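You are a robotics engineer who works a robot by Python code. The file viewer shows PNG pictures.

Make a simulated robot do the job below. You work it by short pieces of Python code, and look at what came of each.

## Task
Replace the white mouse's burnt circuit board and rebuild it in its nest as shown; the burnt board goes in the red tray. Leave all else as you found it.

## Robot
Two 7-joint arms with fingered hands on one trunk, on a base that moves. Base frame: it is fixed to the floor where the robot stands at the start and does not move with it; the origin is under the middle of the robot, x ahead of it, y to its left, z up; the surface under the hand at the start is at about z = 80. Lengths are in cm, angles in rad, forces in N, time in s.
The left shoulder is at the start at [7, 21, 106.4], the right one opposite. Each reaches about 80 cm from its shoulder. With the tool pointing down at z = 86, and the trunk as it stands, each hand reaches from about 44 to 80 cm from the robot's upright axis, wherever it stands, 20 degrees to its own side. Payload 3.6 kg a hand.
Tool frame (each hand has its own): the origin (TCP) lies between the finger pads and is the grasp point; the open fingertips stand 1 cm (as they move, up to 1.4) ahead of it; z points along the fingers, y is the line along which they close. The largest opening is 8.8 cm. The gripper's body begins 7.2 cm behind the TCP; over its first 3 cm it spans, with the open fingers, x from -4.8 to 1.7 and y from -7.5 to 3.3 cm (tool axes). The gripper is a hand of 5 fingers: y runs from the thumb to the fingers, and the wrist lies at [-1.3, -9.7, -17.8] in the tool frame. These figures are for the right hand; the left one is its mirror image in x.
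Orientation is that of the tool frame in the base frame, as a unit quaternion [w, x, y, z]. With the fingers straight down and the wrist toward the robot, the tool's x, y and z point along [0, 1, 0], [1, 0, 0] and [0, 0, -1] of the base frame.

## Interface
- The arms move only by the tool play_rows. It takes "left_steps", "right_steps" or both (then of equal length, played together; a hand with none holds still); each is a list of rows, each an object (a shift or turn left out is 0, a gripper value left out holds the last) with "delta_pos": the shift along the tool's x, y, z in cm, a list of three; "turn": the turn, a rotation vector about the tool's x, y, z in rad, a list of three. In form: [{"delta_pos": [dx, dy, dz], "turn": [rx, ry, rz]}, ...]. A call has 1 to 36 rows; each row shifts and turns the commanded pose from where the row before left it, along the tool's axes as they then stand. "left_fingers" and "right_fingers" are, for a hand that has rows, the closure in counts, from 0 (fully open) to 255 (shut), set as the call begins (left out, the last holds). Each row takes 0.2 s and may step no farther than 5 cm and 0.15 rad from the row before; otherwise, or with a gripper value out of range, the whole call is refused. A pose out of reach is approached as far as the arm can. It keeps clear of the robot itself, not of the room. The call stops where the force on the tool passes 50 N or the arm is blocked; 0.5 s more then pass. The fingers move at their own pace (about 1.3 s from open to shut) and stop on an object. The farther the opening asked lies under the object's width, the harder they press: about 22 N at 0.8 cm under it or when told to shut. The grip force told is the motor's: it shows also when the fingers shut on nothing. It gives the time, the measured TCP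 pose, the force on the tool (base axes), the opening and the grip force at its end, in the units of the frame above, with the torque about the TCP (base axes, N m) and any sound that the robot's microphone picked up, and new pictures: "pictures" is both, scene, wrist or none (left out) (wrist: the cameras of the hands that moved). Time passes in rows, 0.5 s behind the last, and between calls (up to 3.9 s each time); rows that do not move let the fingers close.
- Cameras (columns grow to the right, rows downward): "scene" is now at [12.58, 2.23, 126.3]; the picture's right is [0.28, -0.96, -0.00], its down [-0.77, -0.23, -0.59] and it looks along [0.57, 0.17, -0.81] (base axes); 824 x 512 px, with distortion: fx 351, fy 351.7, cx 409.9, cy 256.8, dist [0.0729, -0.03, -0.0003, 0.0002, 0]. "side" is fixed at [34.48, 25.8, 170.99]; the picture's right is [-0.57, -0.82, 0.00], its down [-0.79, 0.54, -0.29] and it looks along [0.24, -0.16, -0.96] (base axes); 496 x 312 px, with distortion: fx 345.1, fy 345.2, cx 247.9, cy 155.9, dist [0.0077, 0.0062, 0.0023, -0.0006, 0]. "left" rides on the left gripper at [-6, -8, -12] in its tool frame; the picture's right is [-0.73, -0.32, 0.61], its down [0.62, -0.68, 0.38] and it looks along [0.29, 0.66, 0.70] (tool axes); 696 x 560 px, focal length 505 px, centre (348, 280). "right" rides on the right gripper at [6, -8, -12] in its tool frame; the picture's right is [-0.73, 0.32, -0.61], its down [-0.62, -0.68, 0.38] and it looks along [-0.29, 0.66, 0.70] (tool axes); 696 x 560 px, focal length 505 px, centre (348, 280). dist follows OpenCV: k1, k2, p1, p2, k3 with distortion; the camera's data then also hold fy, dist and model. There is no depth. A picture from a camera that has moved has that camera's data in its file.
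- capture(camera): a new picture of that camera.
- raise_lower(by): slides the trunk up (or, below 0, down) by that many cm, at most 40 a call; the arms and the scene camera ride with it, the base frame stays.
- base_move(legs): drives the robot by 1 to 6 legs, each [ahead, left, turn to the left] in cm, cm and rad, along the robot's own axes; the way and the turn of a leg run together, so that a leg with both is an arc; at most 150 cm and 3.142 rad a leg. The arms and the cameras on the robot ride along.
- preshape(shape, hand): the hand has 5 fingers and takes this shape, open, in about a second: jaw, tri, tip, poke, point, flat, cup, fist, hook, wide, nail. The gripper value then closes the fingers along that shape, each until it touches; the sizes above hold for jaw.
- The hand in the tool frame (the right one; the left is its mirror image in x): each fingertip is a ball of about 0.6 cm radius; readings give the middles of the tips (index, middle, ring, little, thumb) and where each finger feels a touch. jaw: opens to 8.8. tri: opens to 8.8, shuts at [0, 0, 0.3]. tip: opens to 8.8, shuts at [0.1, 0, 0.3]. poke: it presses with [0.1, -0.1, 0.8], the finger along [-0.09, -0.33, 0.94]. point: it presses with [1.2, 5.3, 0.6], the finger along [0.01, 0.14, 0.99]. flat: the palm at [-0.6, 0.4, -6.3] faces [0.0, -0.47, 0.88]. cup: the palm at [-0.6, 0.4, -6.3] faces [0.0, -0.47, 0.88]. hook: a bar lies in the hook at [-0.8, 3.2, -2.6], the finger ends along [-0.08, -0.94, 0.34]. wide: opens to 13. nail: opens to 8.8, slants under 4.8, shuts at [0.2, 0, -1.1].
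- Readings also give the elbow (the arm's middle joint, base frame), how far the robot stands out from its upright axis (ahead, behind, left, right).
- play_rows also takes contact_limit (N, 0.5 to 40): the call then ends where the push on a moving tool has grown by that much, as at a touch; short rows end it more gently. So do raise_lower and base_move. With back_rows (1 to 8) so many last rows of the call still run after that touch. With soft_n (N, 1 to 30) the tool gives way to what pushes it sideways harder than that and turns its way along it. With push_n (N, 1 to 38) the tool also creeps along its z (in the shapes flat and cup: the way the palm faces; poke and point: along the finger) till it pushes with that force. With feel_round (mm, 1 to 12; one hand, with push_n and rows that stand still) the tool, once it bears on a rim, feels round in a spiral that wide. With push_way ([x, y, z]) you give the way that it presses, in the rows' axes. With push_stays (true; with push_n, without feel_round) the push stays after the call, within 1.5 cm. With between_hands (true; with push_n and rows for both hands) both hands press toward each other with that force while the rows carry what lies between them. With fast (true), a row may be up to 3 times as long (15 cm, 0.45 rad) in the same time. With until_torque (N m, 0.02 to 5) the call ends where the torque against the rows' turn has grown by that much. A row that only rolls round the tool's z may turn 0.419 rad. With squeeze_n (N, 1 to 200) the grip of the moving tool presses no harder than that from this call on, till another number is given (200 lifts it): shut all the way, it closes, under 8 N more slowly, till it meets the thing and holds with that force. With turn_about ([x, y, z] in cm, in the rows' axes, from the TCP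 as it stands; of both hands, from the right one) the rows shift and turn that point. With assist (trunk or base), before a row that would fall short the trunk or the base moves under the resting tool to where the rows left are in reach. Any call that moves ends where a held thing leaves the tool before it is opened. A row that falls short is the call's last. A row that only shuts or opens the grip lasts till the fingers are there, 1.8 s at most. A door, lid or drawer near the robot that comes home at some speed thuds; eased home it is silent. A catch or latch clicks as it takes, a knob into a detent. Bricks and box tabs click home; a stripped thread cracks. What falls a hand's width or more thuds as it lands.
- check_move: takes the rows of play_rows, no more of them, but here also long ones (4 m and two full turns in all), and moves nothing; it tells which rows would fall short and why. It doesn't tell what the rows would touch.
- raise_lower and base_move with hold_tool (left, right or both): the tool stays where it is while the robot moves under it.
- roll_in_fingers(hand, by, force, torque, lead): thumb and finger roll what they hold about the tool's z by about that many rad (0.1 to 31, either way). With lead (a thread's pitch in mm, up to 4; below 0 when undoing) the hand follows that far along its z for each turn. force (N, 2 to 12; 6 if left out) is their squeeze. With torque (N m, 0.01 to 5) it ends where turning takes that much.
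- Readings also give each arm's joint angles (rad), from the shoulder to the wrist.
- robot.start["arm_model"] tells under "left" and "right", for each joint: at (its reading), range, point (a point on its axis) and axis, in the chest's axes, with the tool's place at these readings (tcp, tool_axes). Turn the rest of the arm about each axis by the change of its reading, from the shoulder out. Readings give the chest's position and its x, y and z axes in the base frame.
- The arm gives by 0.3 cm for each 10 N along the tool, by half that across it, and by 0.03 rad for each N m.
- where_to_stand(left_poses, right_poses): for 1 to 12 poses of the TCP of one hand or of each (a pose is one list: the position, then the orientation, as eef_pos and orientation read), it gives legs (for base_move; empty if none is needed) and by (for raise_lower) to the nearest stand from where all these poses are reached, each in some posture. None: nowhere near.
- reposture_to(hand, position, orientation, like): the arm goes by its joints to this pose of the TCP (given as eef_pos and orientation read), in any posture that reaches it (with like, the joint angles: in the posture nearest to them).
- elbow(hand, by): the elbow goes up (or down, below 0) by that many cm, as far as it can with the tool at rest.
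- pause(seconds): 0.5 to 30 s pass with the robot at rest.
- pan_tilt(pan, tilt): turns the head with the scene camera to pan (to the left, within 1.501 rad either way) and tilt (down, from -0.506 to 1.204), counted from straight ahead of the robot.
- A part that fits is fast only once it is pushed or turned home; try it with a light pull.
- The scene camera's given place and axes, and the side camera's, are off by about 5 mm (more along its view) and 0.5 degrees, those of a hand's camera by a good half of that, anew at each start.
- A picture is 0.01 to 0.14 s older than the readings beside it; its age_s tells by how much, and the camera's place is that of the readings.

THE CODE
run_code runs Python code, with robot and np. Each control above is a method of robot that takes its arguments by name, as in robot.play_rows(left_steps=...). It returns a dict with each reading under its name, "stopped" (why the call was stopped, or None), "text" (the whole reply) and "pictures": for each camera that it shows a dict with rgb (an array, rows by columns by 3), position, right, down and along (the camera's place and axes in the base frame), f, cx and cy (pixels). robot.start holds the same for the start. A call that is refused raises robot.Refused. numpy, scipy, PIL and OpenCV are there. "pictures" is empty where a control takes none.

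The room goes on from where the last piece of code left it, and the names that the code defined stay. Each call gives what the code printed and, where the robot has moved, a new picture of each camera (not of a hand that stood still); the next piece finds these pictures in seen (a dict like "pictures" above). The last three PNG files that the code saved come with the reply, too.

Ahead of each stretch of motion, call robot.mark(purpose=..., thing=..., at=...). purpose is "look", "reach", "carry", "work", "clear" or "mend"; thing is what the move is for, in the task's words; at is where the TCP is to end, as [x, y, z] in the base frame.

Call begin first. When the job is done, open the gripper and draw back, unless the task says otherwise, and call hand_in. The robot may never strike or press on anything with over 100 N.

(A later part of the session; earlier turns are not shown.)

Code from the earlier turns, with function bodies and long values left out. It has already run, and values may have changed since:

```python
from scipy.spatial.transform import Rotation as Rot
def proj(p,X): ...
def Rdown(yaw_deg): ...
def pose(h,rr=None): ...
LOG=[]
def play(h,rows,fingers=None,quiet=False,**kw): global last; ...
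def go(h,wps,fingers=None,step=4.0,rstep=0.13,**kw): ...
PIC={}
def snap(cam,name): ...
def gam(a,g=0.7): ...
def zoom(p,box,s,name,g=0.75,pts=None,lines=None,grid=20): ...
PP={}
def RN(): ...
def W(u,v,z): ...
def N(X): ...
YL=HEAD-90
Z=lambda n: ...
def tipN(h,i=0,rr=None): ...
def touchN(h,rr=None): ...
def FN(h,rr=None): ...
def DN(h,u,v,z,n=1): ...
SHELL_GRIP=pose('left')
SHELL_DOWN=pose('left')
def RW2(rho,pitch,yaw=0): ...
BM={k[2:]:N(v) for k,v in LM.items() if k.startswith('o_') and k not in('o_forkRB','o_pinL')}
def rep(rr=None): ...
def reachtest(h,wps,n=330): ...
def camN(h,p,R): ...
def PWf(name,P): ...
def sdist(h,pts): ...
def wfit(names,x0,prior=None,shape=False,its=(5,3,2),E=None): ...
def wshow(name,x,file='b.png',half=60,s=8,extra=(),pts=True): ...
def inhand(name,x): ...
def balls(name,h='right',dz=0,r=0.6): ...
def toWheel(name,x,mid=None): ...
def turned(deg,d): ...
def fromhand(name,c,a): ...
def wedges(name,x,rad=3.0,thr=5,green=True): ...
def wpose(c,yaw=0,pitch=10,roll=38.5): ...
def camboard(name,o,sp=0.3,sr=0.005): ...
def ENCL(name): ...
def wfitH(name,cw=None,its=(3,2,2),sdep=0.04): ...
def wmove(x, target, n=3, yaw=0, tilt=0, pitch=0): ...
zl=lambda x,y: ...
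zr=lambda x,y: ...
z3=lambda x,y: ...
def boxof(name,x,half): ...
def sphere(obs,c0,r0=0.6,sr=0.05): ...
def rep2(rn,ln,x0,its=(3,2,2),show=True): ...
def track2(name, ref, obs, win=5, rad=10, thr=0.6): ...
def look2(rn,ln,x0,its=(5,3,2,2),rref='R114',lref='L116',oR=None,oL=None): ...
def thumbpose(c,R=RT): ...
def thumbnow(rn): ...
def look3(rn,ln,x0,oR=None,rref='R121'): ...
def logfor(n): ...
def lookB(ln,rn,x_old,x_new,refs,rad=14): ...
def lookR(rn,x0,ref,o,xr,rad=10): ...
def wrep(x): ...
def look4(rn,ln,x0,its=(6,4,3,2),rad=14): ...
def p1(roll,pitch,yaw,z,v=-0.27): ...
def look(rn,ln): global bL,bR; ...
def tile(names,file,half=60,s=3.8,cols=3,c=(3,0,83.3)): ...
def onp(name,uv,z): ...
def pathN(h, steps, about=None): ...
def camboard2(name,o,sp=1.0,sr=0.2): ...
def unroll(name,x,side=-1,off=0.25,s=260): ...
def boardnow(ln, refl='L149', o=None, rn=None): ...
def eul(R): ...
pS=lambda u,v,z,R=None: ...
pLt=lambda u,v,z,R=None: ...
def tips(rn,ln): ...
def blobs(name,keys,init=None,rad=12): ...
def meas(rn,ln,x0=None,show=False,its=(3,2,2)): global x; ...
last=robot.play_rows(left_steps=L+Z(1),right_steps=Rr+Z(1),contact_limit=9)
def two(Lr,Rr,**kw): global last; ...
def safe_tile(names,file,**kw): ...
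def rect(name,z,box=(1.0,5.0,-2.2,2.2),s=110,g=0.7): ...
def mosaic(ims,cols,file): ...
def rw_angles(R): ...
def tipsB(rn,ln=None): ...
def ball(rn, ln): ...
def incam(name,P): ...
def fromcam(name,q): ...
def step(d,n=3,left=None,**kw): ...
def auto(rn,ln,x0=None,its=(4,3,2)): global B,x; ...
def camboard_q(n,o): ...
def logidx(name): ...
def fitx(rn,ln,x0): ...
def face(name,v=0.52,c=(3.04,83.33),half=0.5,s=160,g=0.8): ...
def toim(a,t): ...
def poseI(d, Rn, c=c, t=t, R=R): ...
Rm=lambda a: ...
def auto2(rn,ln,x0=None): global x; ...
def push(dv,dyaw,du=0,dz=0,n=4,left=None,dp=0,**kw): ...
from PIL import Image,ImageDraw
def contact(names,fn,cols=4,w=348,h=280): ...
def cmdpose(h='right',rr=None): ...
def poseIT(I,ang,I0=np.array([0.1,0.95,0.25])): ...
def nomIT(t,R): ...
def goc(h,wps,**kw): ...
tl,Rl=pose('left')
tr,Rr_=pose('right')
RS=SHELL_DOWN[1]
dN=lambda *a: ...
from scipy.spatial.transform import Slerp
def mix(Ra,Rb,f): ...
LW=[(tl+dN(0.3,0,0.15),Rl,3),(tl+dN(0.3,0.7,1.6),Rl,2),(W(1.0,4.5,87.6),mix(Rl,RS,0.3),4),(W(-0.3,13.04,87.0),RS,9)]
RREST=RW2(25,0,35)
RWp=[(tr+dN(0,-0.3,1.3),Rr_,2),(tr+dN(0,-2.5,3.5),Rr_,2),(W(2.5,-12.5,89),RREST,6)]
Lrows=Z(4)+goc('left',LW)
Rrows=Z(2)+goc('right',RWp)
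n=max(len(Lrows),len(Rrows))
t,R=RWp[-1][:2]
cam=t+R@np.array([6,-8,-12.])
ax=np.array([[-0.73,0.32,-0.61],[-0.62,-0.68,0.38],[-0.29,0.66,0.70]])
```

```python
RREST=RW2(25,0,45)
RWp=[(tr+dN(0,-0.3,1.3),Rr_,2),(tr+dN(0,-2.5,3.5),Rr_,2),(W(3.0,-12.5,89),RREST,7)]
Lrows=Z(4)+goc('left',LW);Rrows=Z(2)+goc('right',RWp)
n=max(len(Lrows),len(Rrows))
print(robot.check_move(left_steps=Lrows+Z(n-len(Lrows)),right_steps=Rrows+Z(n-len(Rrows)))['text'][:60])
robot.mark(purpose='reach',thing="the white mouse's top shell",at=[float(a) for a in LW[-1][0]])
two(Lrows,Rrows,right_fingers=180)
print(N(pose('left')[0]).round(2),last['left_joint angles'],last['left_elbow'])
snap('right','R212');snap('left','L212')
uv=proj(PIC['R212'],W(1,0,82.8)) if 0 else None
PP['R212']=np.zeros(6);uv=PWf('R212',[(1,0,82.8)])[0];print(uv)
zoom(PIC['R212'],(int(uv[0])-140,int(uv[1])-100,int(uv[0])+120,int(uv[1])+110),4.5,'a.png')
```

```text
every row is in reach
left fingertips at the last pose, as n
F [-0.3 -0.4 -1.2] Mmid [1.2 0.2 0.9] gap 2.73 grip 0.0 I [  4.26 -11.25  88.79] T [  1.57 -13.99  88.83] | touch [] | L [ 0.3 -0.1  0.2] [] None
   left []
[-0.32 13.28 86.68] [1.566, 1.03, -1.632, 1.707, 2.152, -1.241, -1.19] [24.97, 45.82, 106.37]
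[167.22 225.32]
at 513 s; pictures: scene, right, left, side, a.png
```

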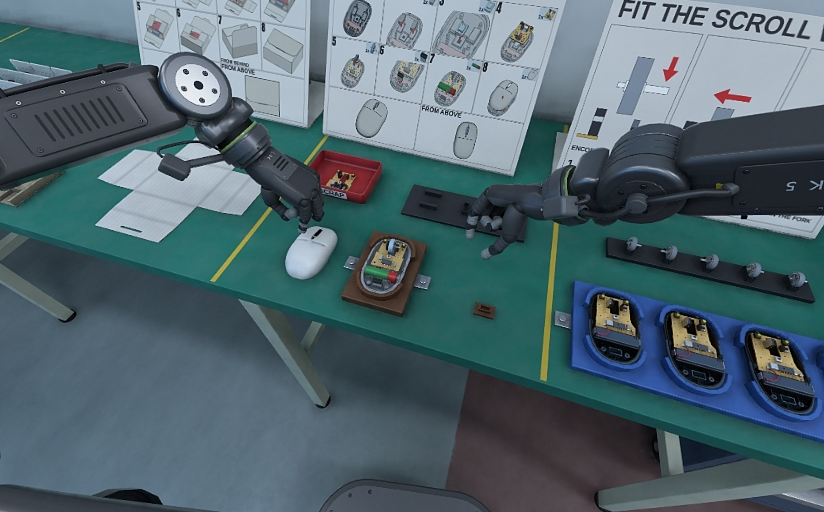

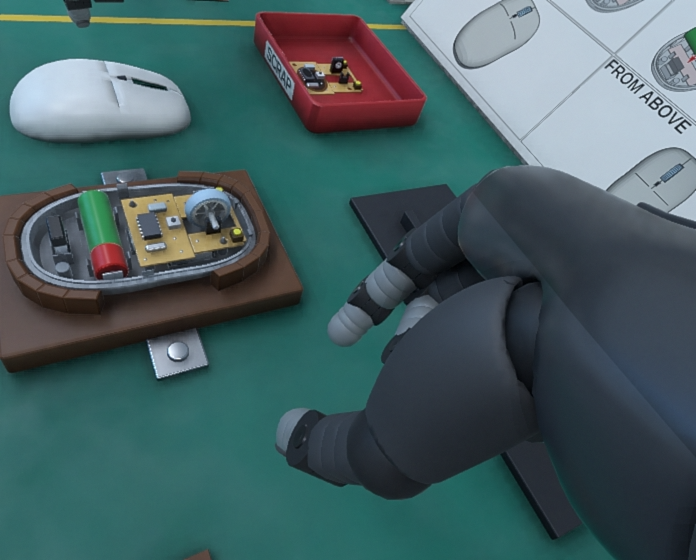

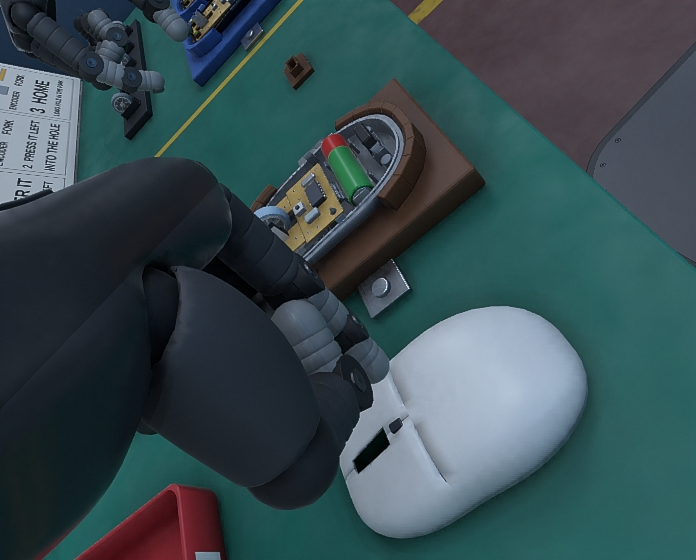

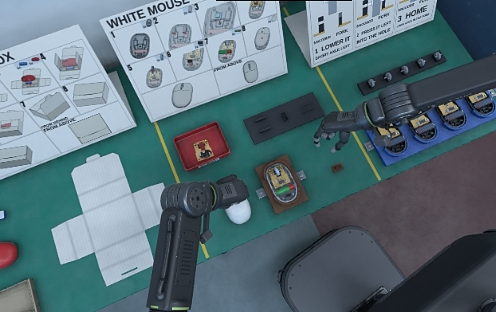

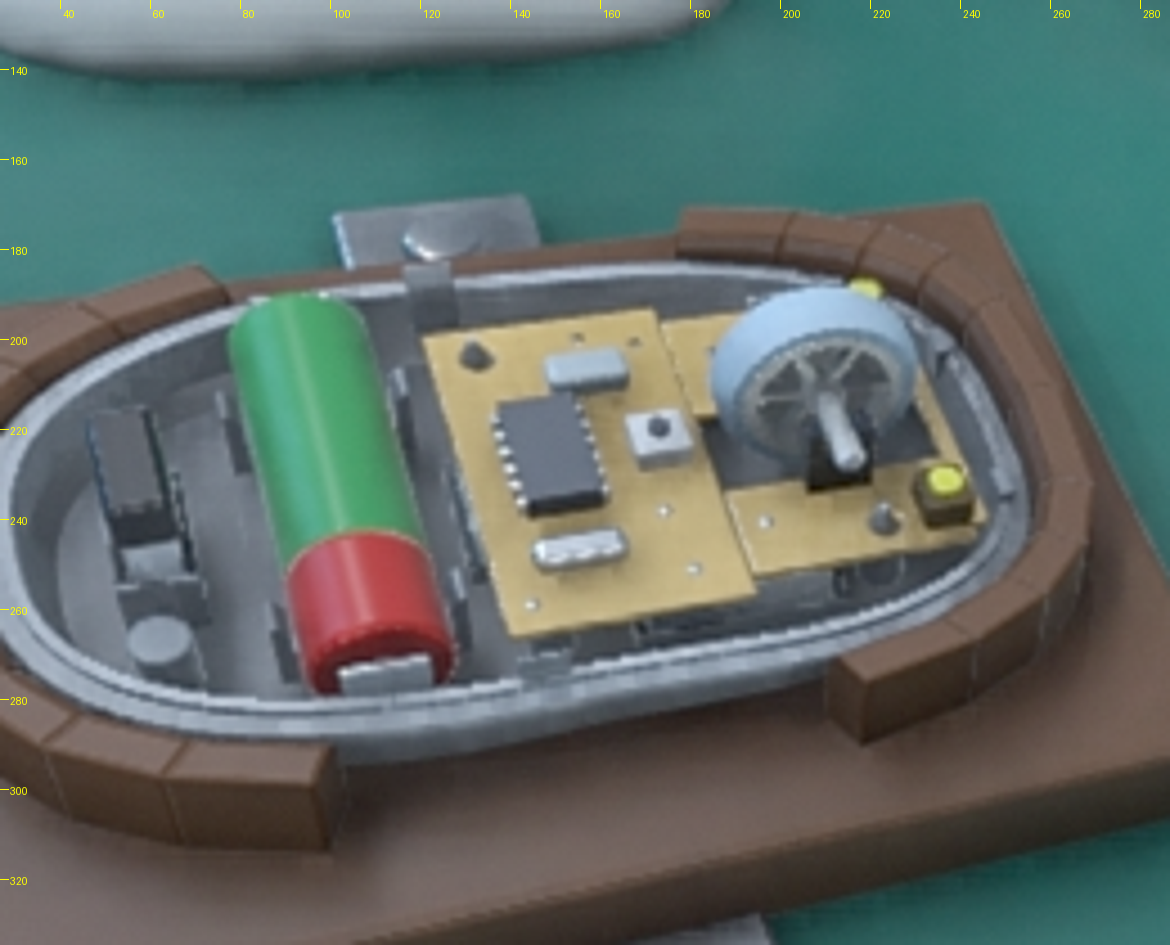

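```python
cands=[]
for n in PIC:
    if n[0]=='R' and int(n[1:])<60:
        p=PIC[n];cands.append((n,N(p['position']).round(0).tolist()))
print(cands)
zoom(PIC['R212'],(110,175,260,285),7.5,'a.png')
zoom(PIC['L212'],(245,105,415,275),6,'b.png')
contact(['R%d'%i for i in range(14,30)],'c.png')
```

```text
[('R0', [4.0, -14.0, 113.0]), ('R1', [4.0, -14.0, 113.0]), ('R2', [-5.0, -15.0, 95.0]), ('R3', [-5.0, -12.0, 94.0]), ('R4', [-5.0, -12.0, 94.0]), ('R5', [-5.0, -11.0, 94.0]), ('R6', [-5.0, -14.0, 94.0]), ('R7', [-5.0, -14.0, 94.0]), ('R8', [-5.0, -14.0, 94.0]), ('R9', [-5.0, -14.0, 94.0]), ('R10', [-5.0, -14.0, 94.0]), ('R11', [-5.0, -14.0, 94.0]), ('R12', [-5.0, -12.0, 94.0]), ('R13', [-5.0, -12.0, 94.0]), ('R14', [-5.0, -12.0, 94.0]), ('R15', [-5.0, -13.0, 94.0]), ('R16', [-5.0, -13.0, 94.0]), ('R17', [-5.0, -13.0, 94.0]), ('R18', [-5.0, -16.0, 96.0]), ('R19', [-5.0, -16.0, 96.0]), ('R20', [-5.0, -16.0, 96.0]), ('R21', [-5.0, -16.0, 96.0]), ('R22', [-5.0, -16.0, 96.0]), ('R23', [-5.0, -16.0, 96.0]), ('R24', [-5.0, -15.0, 96.0]), ('R25', [-5.0, -16.0, 95.0]), ('R26', [-5.0, -15.0, 95.0]), ('R27', [-5.0, -16.0, 96.0]), ('R28', [-5.0, -15.0, 96.0]), ('R29', [-5.0, -16.0, 95.0]), ('R30', [-5.0, -16.0, 95.0]), ('R31', [-5.0, -16.0, 95.0]), ('R32', [-5.0, -15.0, 95.0]), ('R33', [-5.0, -15.0, 95.0]), ('R34', [-5.0, -16.0, 96.0]), ('R35', [-3.0, -1.0, 100.0]), ('R36', [-3.0, -1.0, 100.0]), ('R37', [-3.0, -0.0, 99.0]), ('R38', [-3.0, -0.0, 98.0]), ('R39', [-3.0, -1.0, 99.0]), ('R40', [-3.0, 0.0, 98.0]), ('R41', [-3.0, 0.0, 98.0]), ('R42', [-3.0, -0.0, 98.0]), ('R43', [-3.0, -0.0, 98.0]), ('R44', [-3.0, -1.0, 98.0]), ('R45', [-3.0, -1.0, 98.0]), ('R46', [-3.0, -1.0, 98.0]), ('R47', [-3.0, -1.0, 98.0]), ('R48', [-3.0, -2.0, 98.0]), ('R49', [-3.0, -2.0, 98.0]), ('R50', [-4.0, -0.0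, 98.0]), ('R51', [-4.0, 0.0, 98.0]), ('R52', [-4.0, -0.0, 97.0]), ('R53', [-4.0, -1.0, 97.0]), ('R54', [-3.0, -0.0, 98.0]), ('R55', [-3.0, -0.0, 98.0]), ('R56', [-3.0, -1.0, 98.0]), ('R57', [-3.0, -1.0, 99.0]), ('R58', [-3.0, -0.0, 98.0]), ('R59', [-3.0, -1.0, 100.0])]
at 513 s; pictures: a.png, b.png, c.png
```

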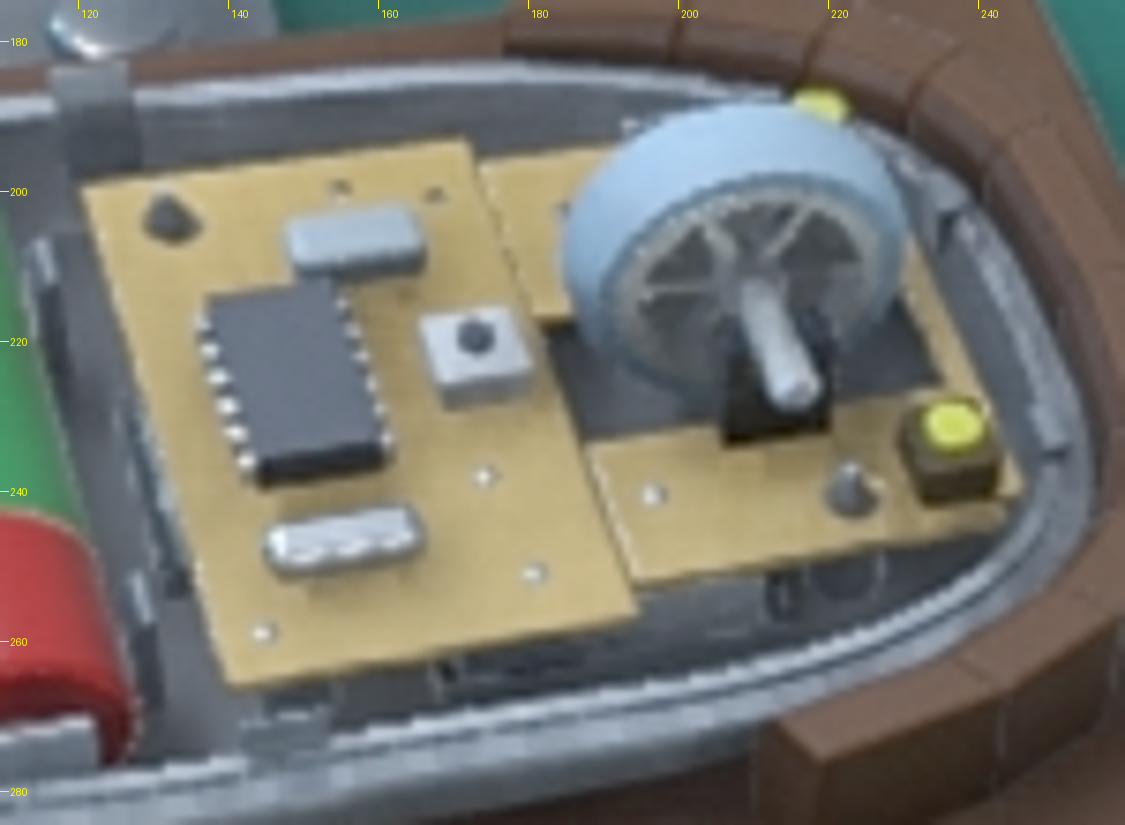

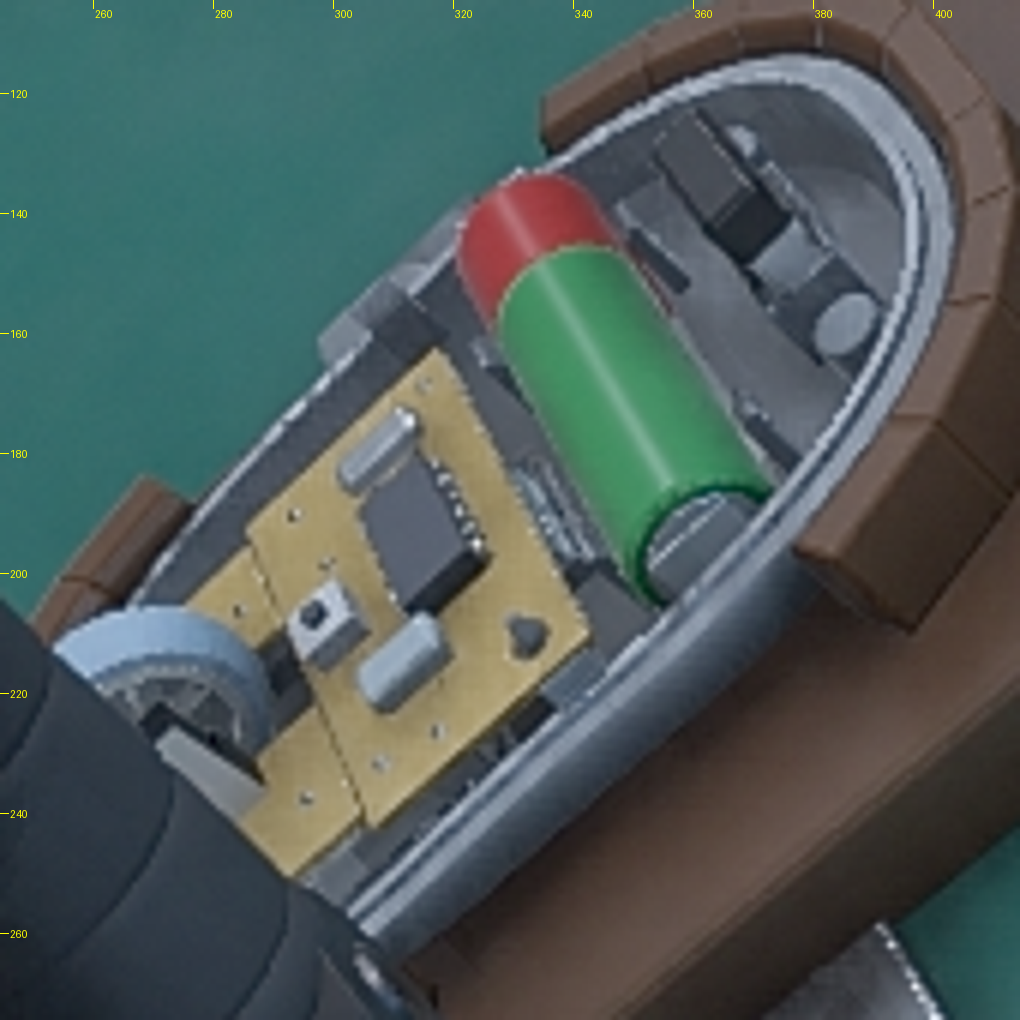

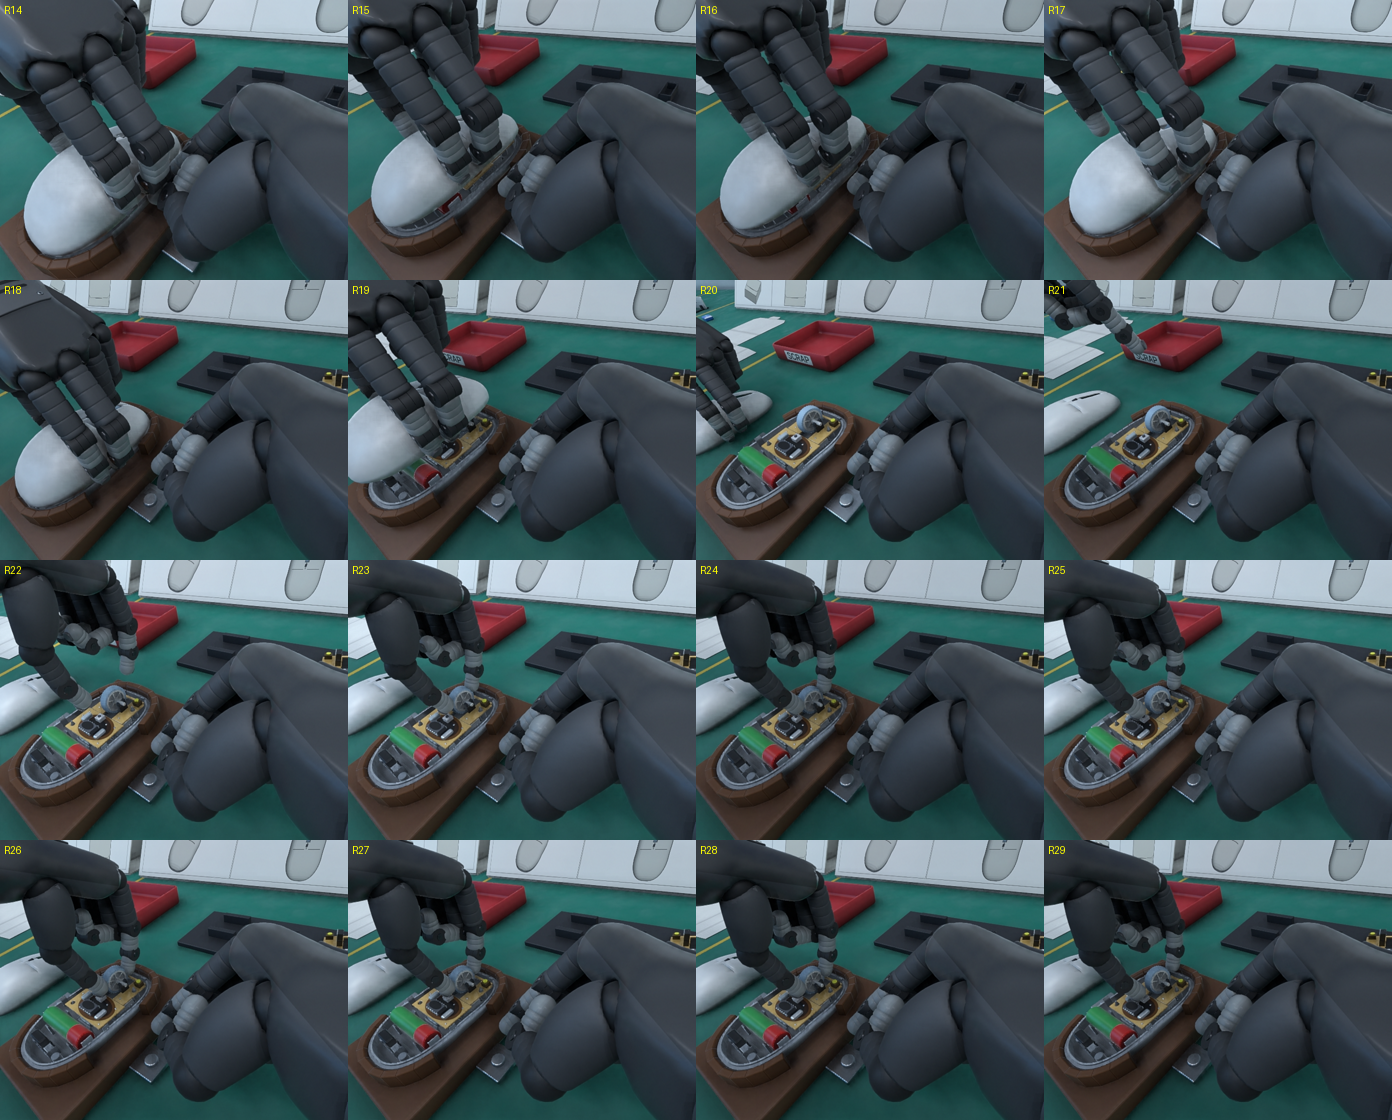

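```python
zoom(PIC['R21'],(110,240,320,410),5.5,'a.png')
print(BM.keys())
def ov(n,file,box,s):
    im=Image.fromarray(gam(PIC[n]['rgb'],0.8)).crop(box).resize((int((box[2]-box[0])*s),int((box[3]-box[1])*s)),Image.BICUBIC);d=ImageDraw.Draw(im)
    for k,P in BM.items():
        u=PWf(n,[P])[0];x_,y_=(u[0]+0.5-box[0])*s,(u[1]+0.5-box[1])*s;d.ellipse([x_-3,y_-3,x_+3,y_+3],outline=(255,0,0));d.text((x_+4,y_),k,fill=(255,0,0))
    im.save(file)
ov('R212','b.png',(110,175,260,285),7.5)
PP['L212']=np.zeros(6);ov('L212','c.png',(245,140,365,260),8)
```

```text
dict_keys(['swR', 'dpi', 's1', 's2', 'stR', 'RR', 'RL', 's3', 's4', 'stL', 'swL', 'l1', 'l2', 'l3', 'hL', 'hR', 'l0', 'icRR'])
at 513 s; pictures: a.png, b.png, c.png
```

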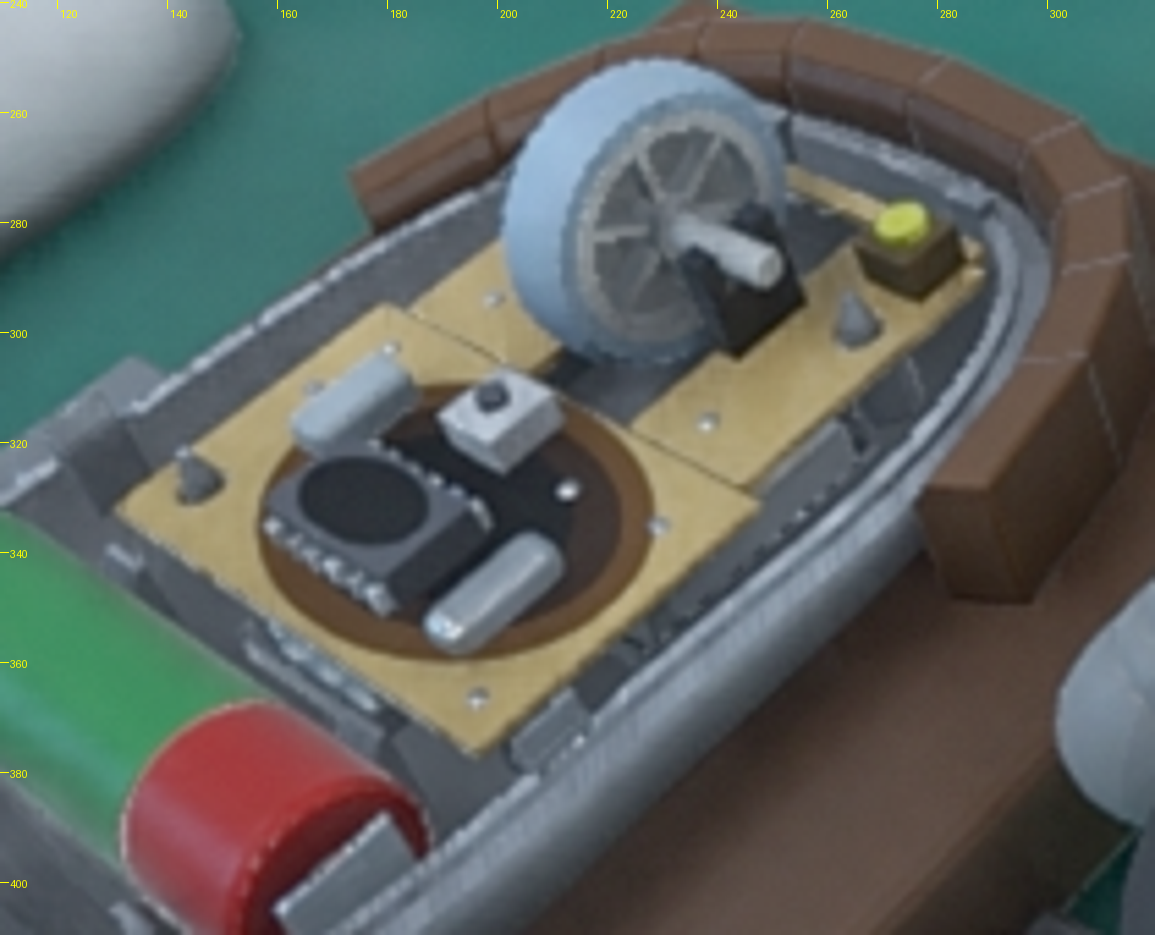

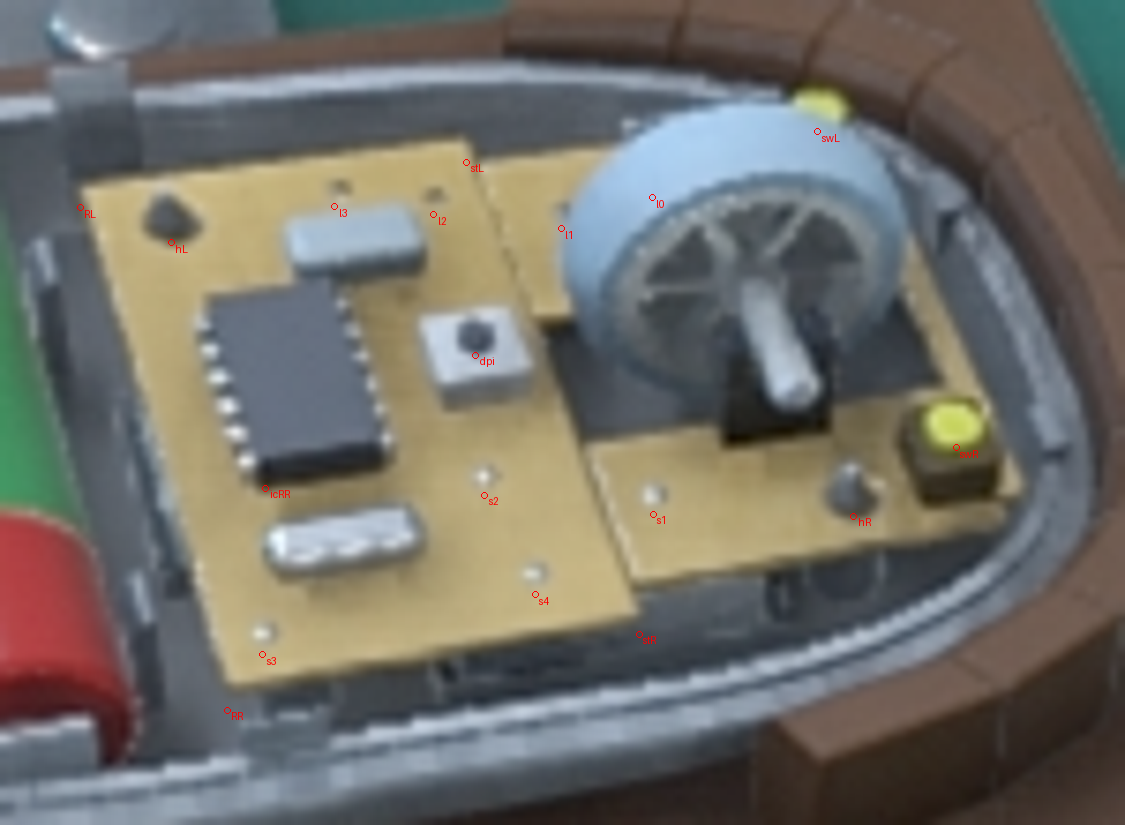

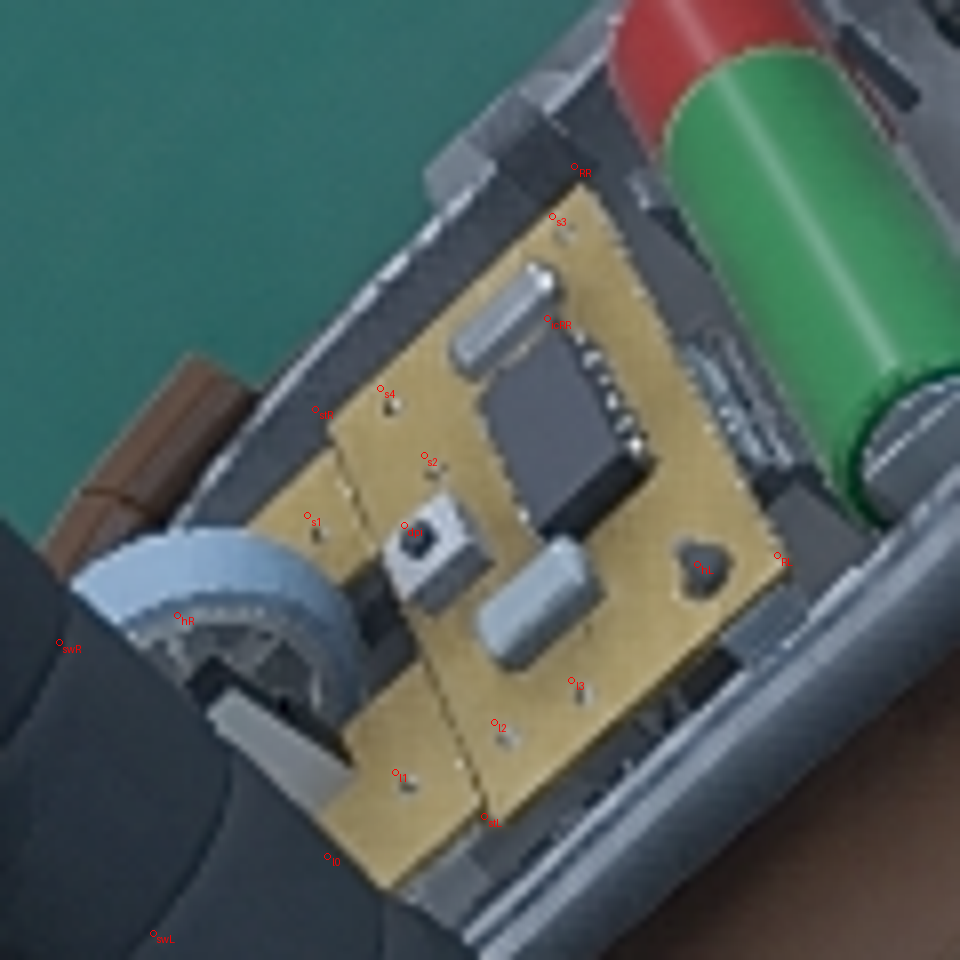

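```python
tg=W(-0.33,13.04,81.08)
robot.mark(purpose='reach',thing="the white mouse's top shell",at=[float(a) for a in tg])
last=robot.preshape(shape='tri',hand='left');LOG.append(last)
print(last['left_finger_gap'],N(pose('left')[0]).round(2))
go('left',[(tg+[0,0,1.2],RS,3),(tg,RS,3)],fingers=36,quiet=True)
print(N(pose('left')[0]).round(2),FN('left').round(1),last['left_finger_gap'],touchN('left'),last['stopped'])
snap('left','L213');snap('right','R213')
for n in ['L15','L16','L17','L18','L19','L20']: print(n,N(PIC[n]['left_pose'][0]).round(2))
contact(['L15','L16','L17','L18','L19','L213'],'a.png',cols=3,w=464,h=373)
```

```text
7.88 [-0.31 13.29 86.67]
[-0.28 13.03 81.07] [ 0.5  0.6 -0.6] 7.52 [] None
L15 [-0.46 -0.2  83.62]
L16 [-0.5  -0.08 86.24]
L17 [-0.35 13.03 81.06]
L18 [-0.36 13.05 81.03]
L19 [ 1.69  5.79 88.78]
L20 [ 3.11  0.12 85.41]
at 516 s; pictures: scene, left, side, a.png
```

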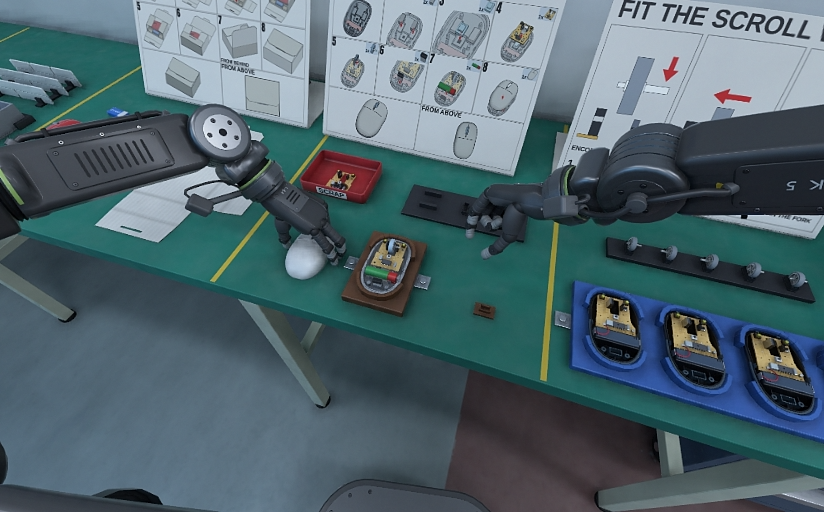

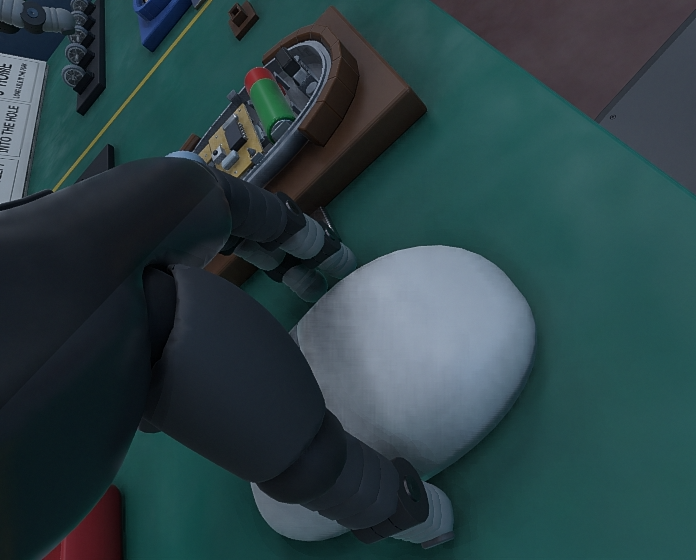

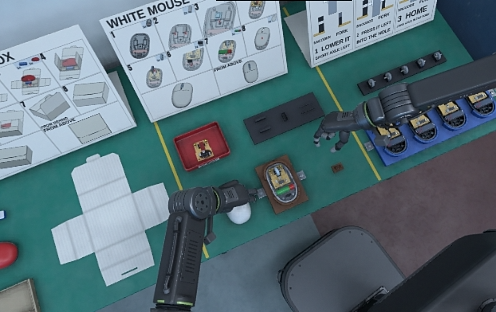

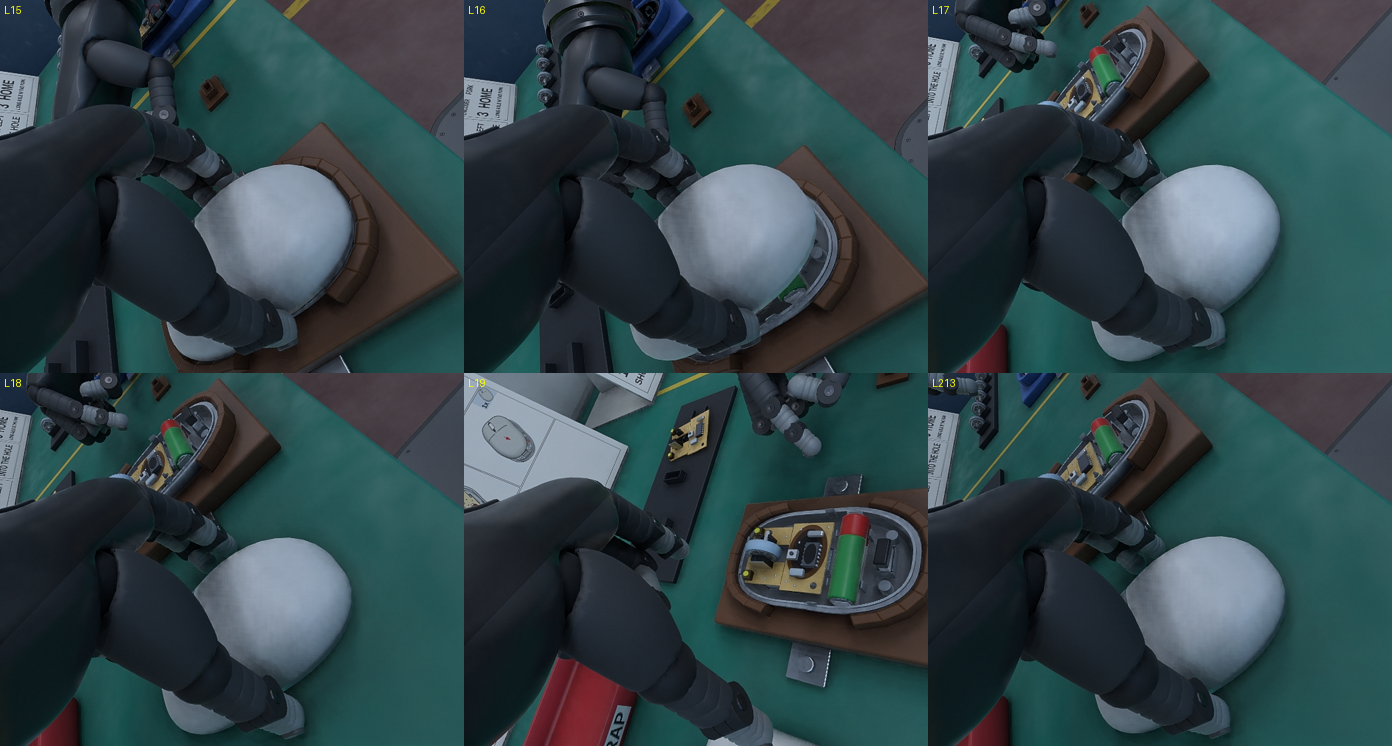

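```python
play('left',Z(3),fingers=110,squeeze_n=8,quiet=True)
print(last['left_finger_gap'],last['left_gripper_force'],FN('left').round(1),touchN('left'))
snap('left','L214')
assert 5.7<last['left_finger_gap']<6.5
tg=W(-0.45,-0.03,86.25)
robot.mark(purpose='carry',thing="the white mouse's top shell",at=[float(a) for a in W(-0.45,-0.03,83.6)])
go('left',[(W(-0.3,13.0,82.2),RS,2),(W(-0.3,11.5,85.2),RS,2),(W(-0.35,7.5,86.7),RS,2),(W(-0.42,2,86.6),RS,3),(tg,RS,2)],quiet=True)
print(N(pose('left')[0]).round(2),FN('left').round(1),last['left_finger_gap'],last['left_gripper_force'],last['stopped'])
snap('left','L215');snap('right','R215')
contact(['L16','L215'],'a.png',cols=2,w=696,h=560)
zoom(PIC['R215'],(0,60,320,330),3.6,'b.png')
```

```text
6.0 8.0 [ 0.2 -0.1 -0. ] [(0, [-1.03, 9.89, 80.58], [-0.11, 0.35, -0.22]), (1, [0.42, 9.96, 80.69], [-0.03, 0.58, -0.06]), (4, [-0.26, 16.24, 80.78], [0.07, -0.48, 0.05])]
[-0.4  -0.02 86.35] [ 0.2 -0.5 -0.5] 6.0 8.2 None
at 521 s; pictures: scene, left, side, a.png, b.png
```

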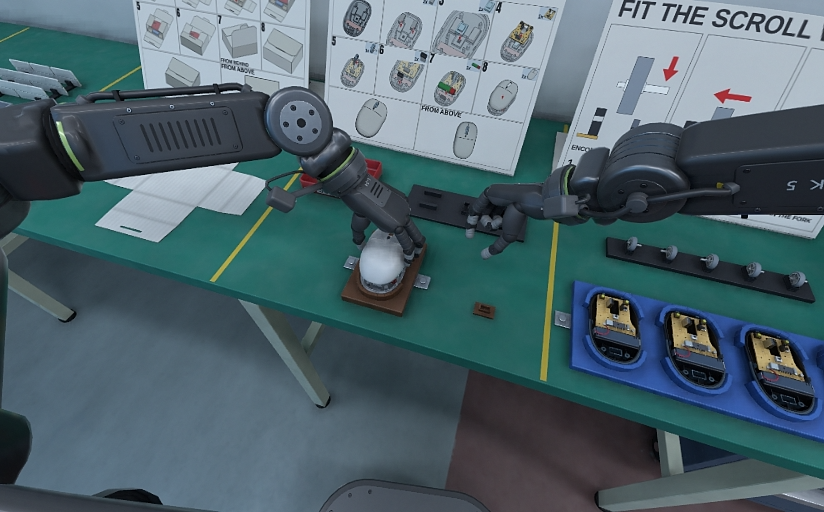

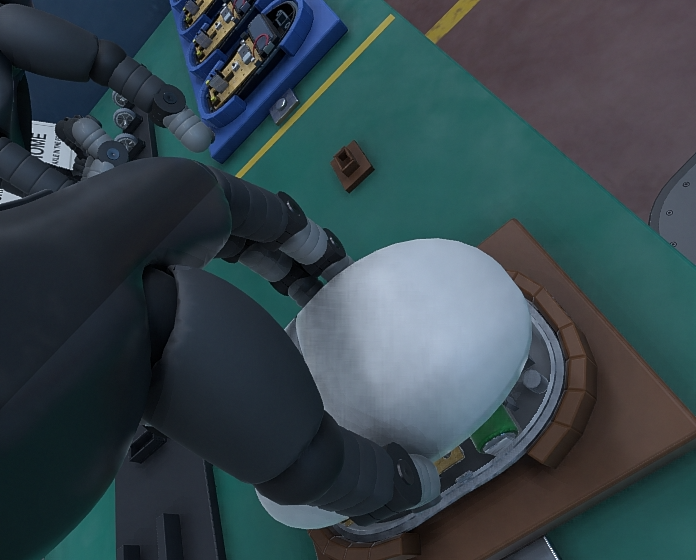

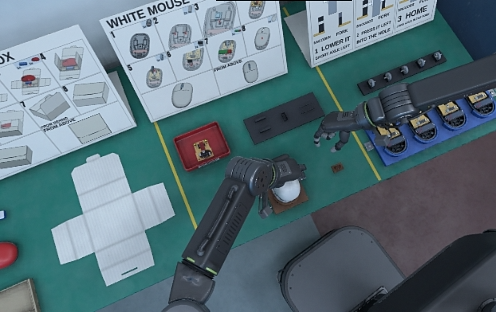

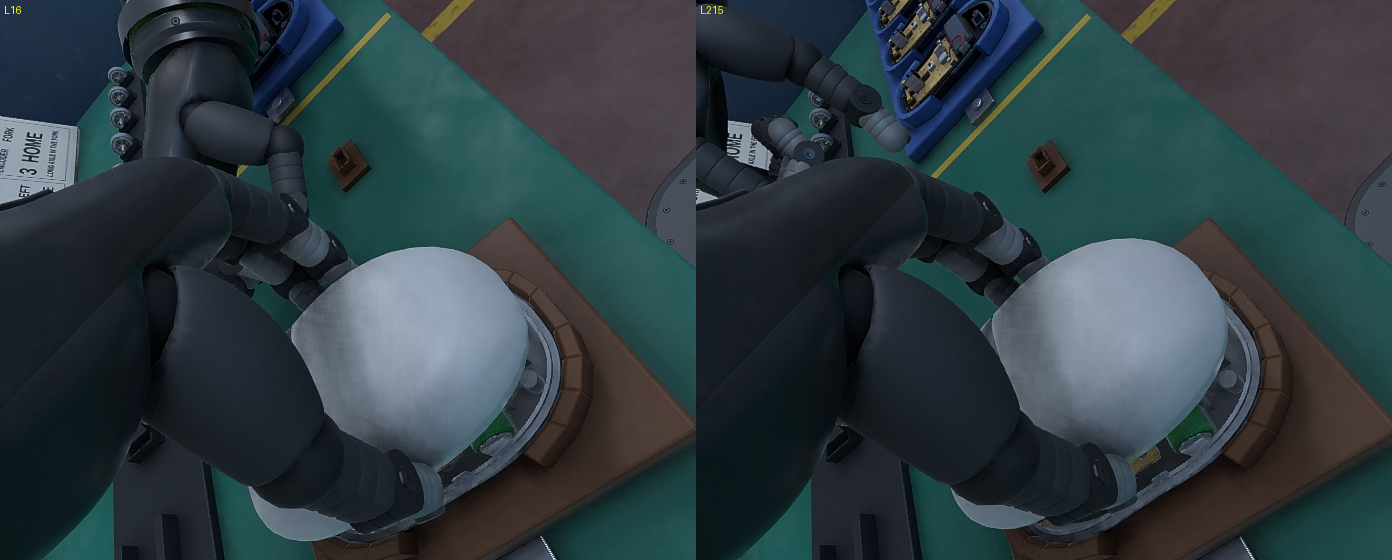

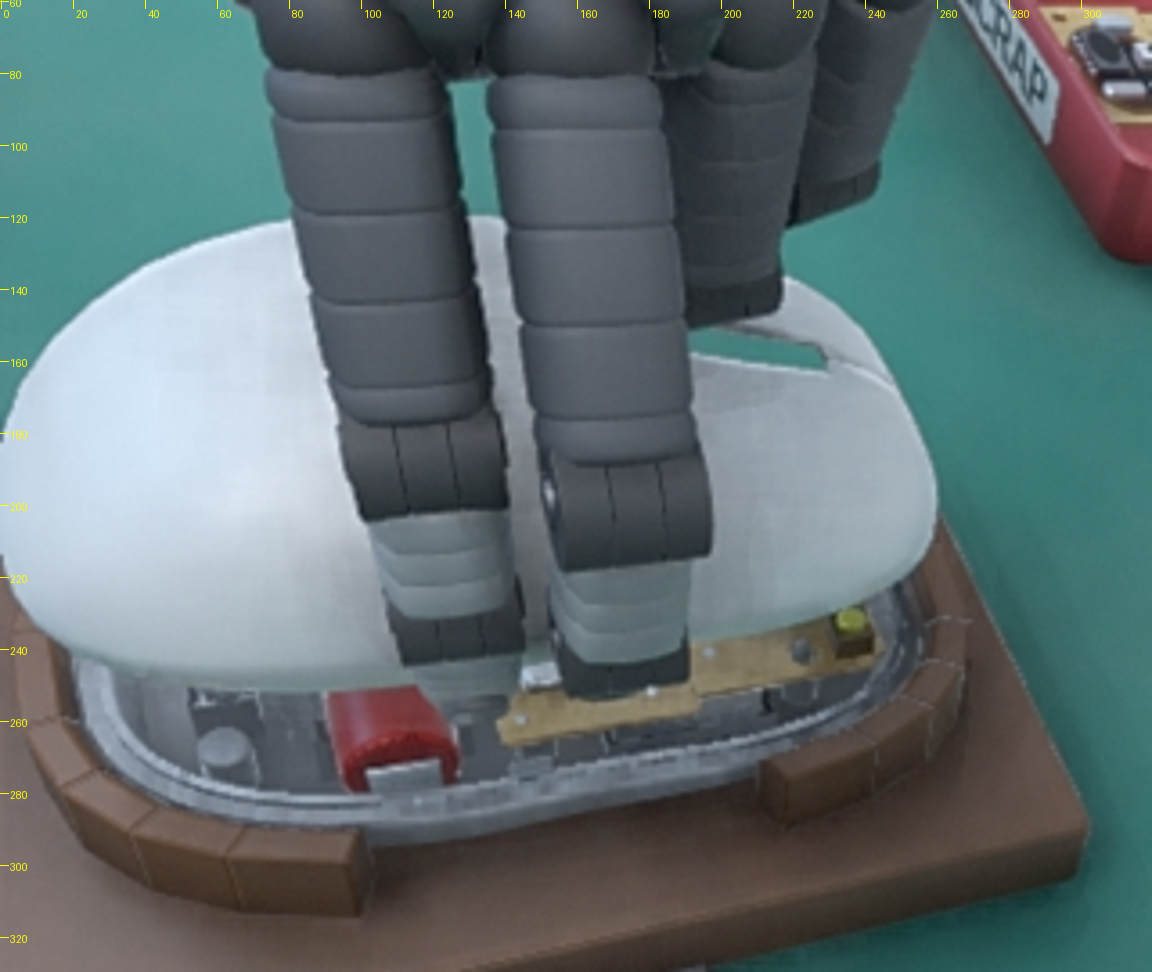

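```python
for i in (33,34,len(LOG)-1):
    rr=LOG[i];print(i,N(pose('left',rr)[0]).round(2),[rr['left_fingertips'][k] for k in (0,1,4)],[(a,b) for a,b,c in touchN('left',rr)])
print([k for k in PP if k in ('L15','L16','L19','R18','R19','R21')])
zoom(PIC['L215'],(230,220,620,560),2.9,'a.png');zoom(PIC['L16'],(230,220,620,560),2.9,'b.png');zoom(PIC['L19'],(370,170,696,400),3.6,'c.png')
```

```text
33 [-0.46 -0.2  83.62] [[-0.73, 3.36, 0.18], [0.72, 3.28, 0.33], [0.01, -3.9, 0.26]] [(0, [-1.22, -3.07, 83.21]), (1, [0.3, -3.12, 83.21]), (4, [-0.48, 3.18, 83.29])]
34 [-0.5  -0.08 86.24] [[-0.73, 3.36, 0.18], [0.72, 3.28, 0.33], [0.07, -3.77, 0.25]] [(0, [-1.25, -3.05, 85.77]), (1, [0.16, -3.08, 85.89]), (4, [-0.52, 3.34, 85.96])]
276 [-0.4  -0.02 86.35] [[-0.64, 3.5, 0.27], [0.73, 3.49, 0.29], [-0.05, -3.68, 0.36]] [(0, [-1.09, -3.1, 86.04]), (1, [0.3, -3.11, 85.96]), (4, [-0.38, 3.14, 86.07])]
['L19', 'R21', 'R18']
at 521 s; pictures: a.png, b.png, c.png
```

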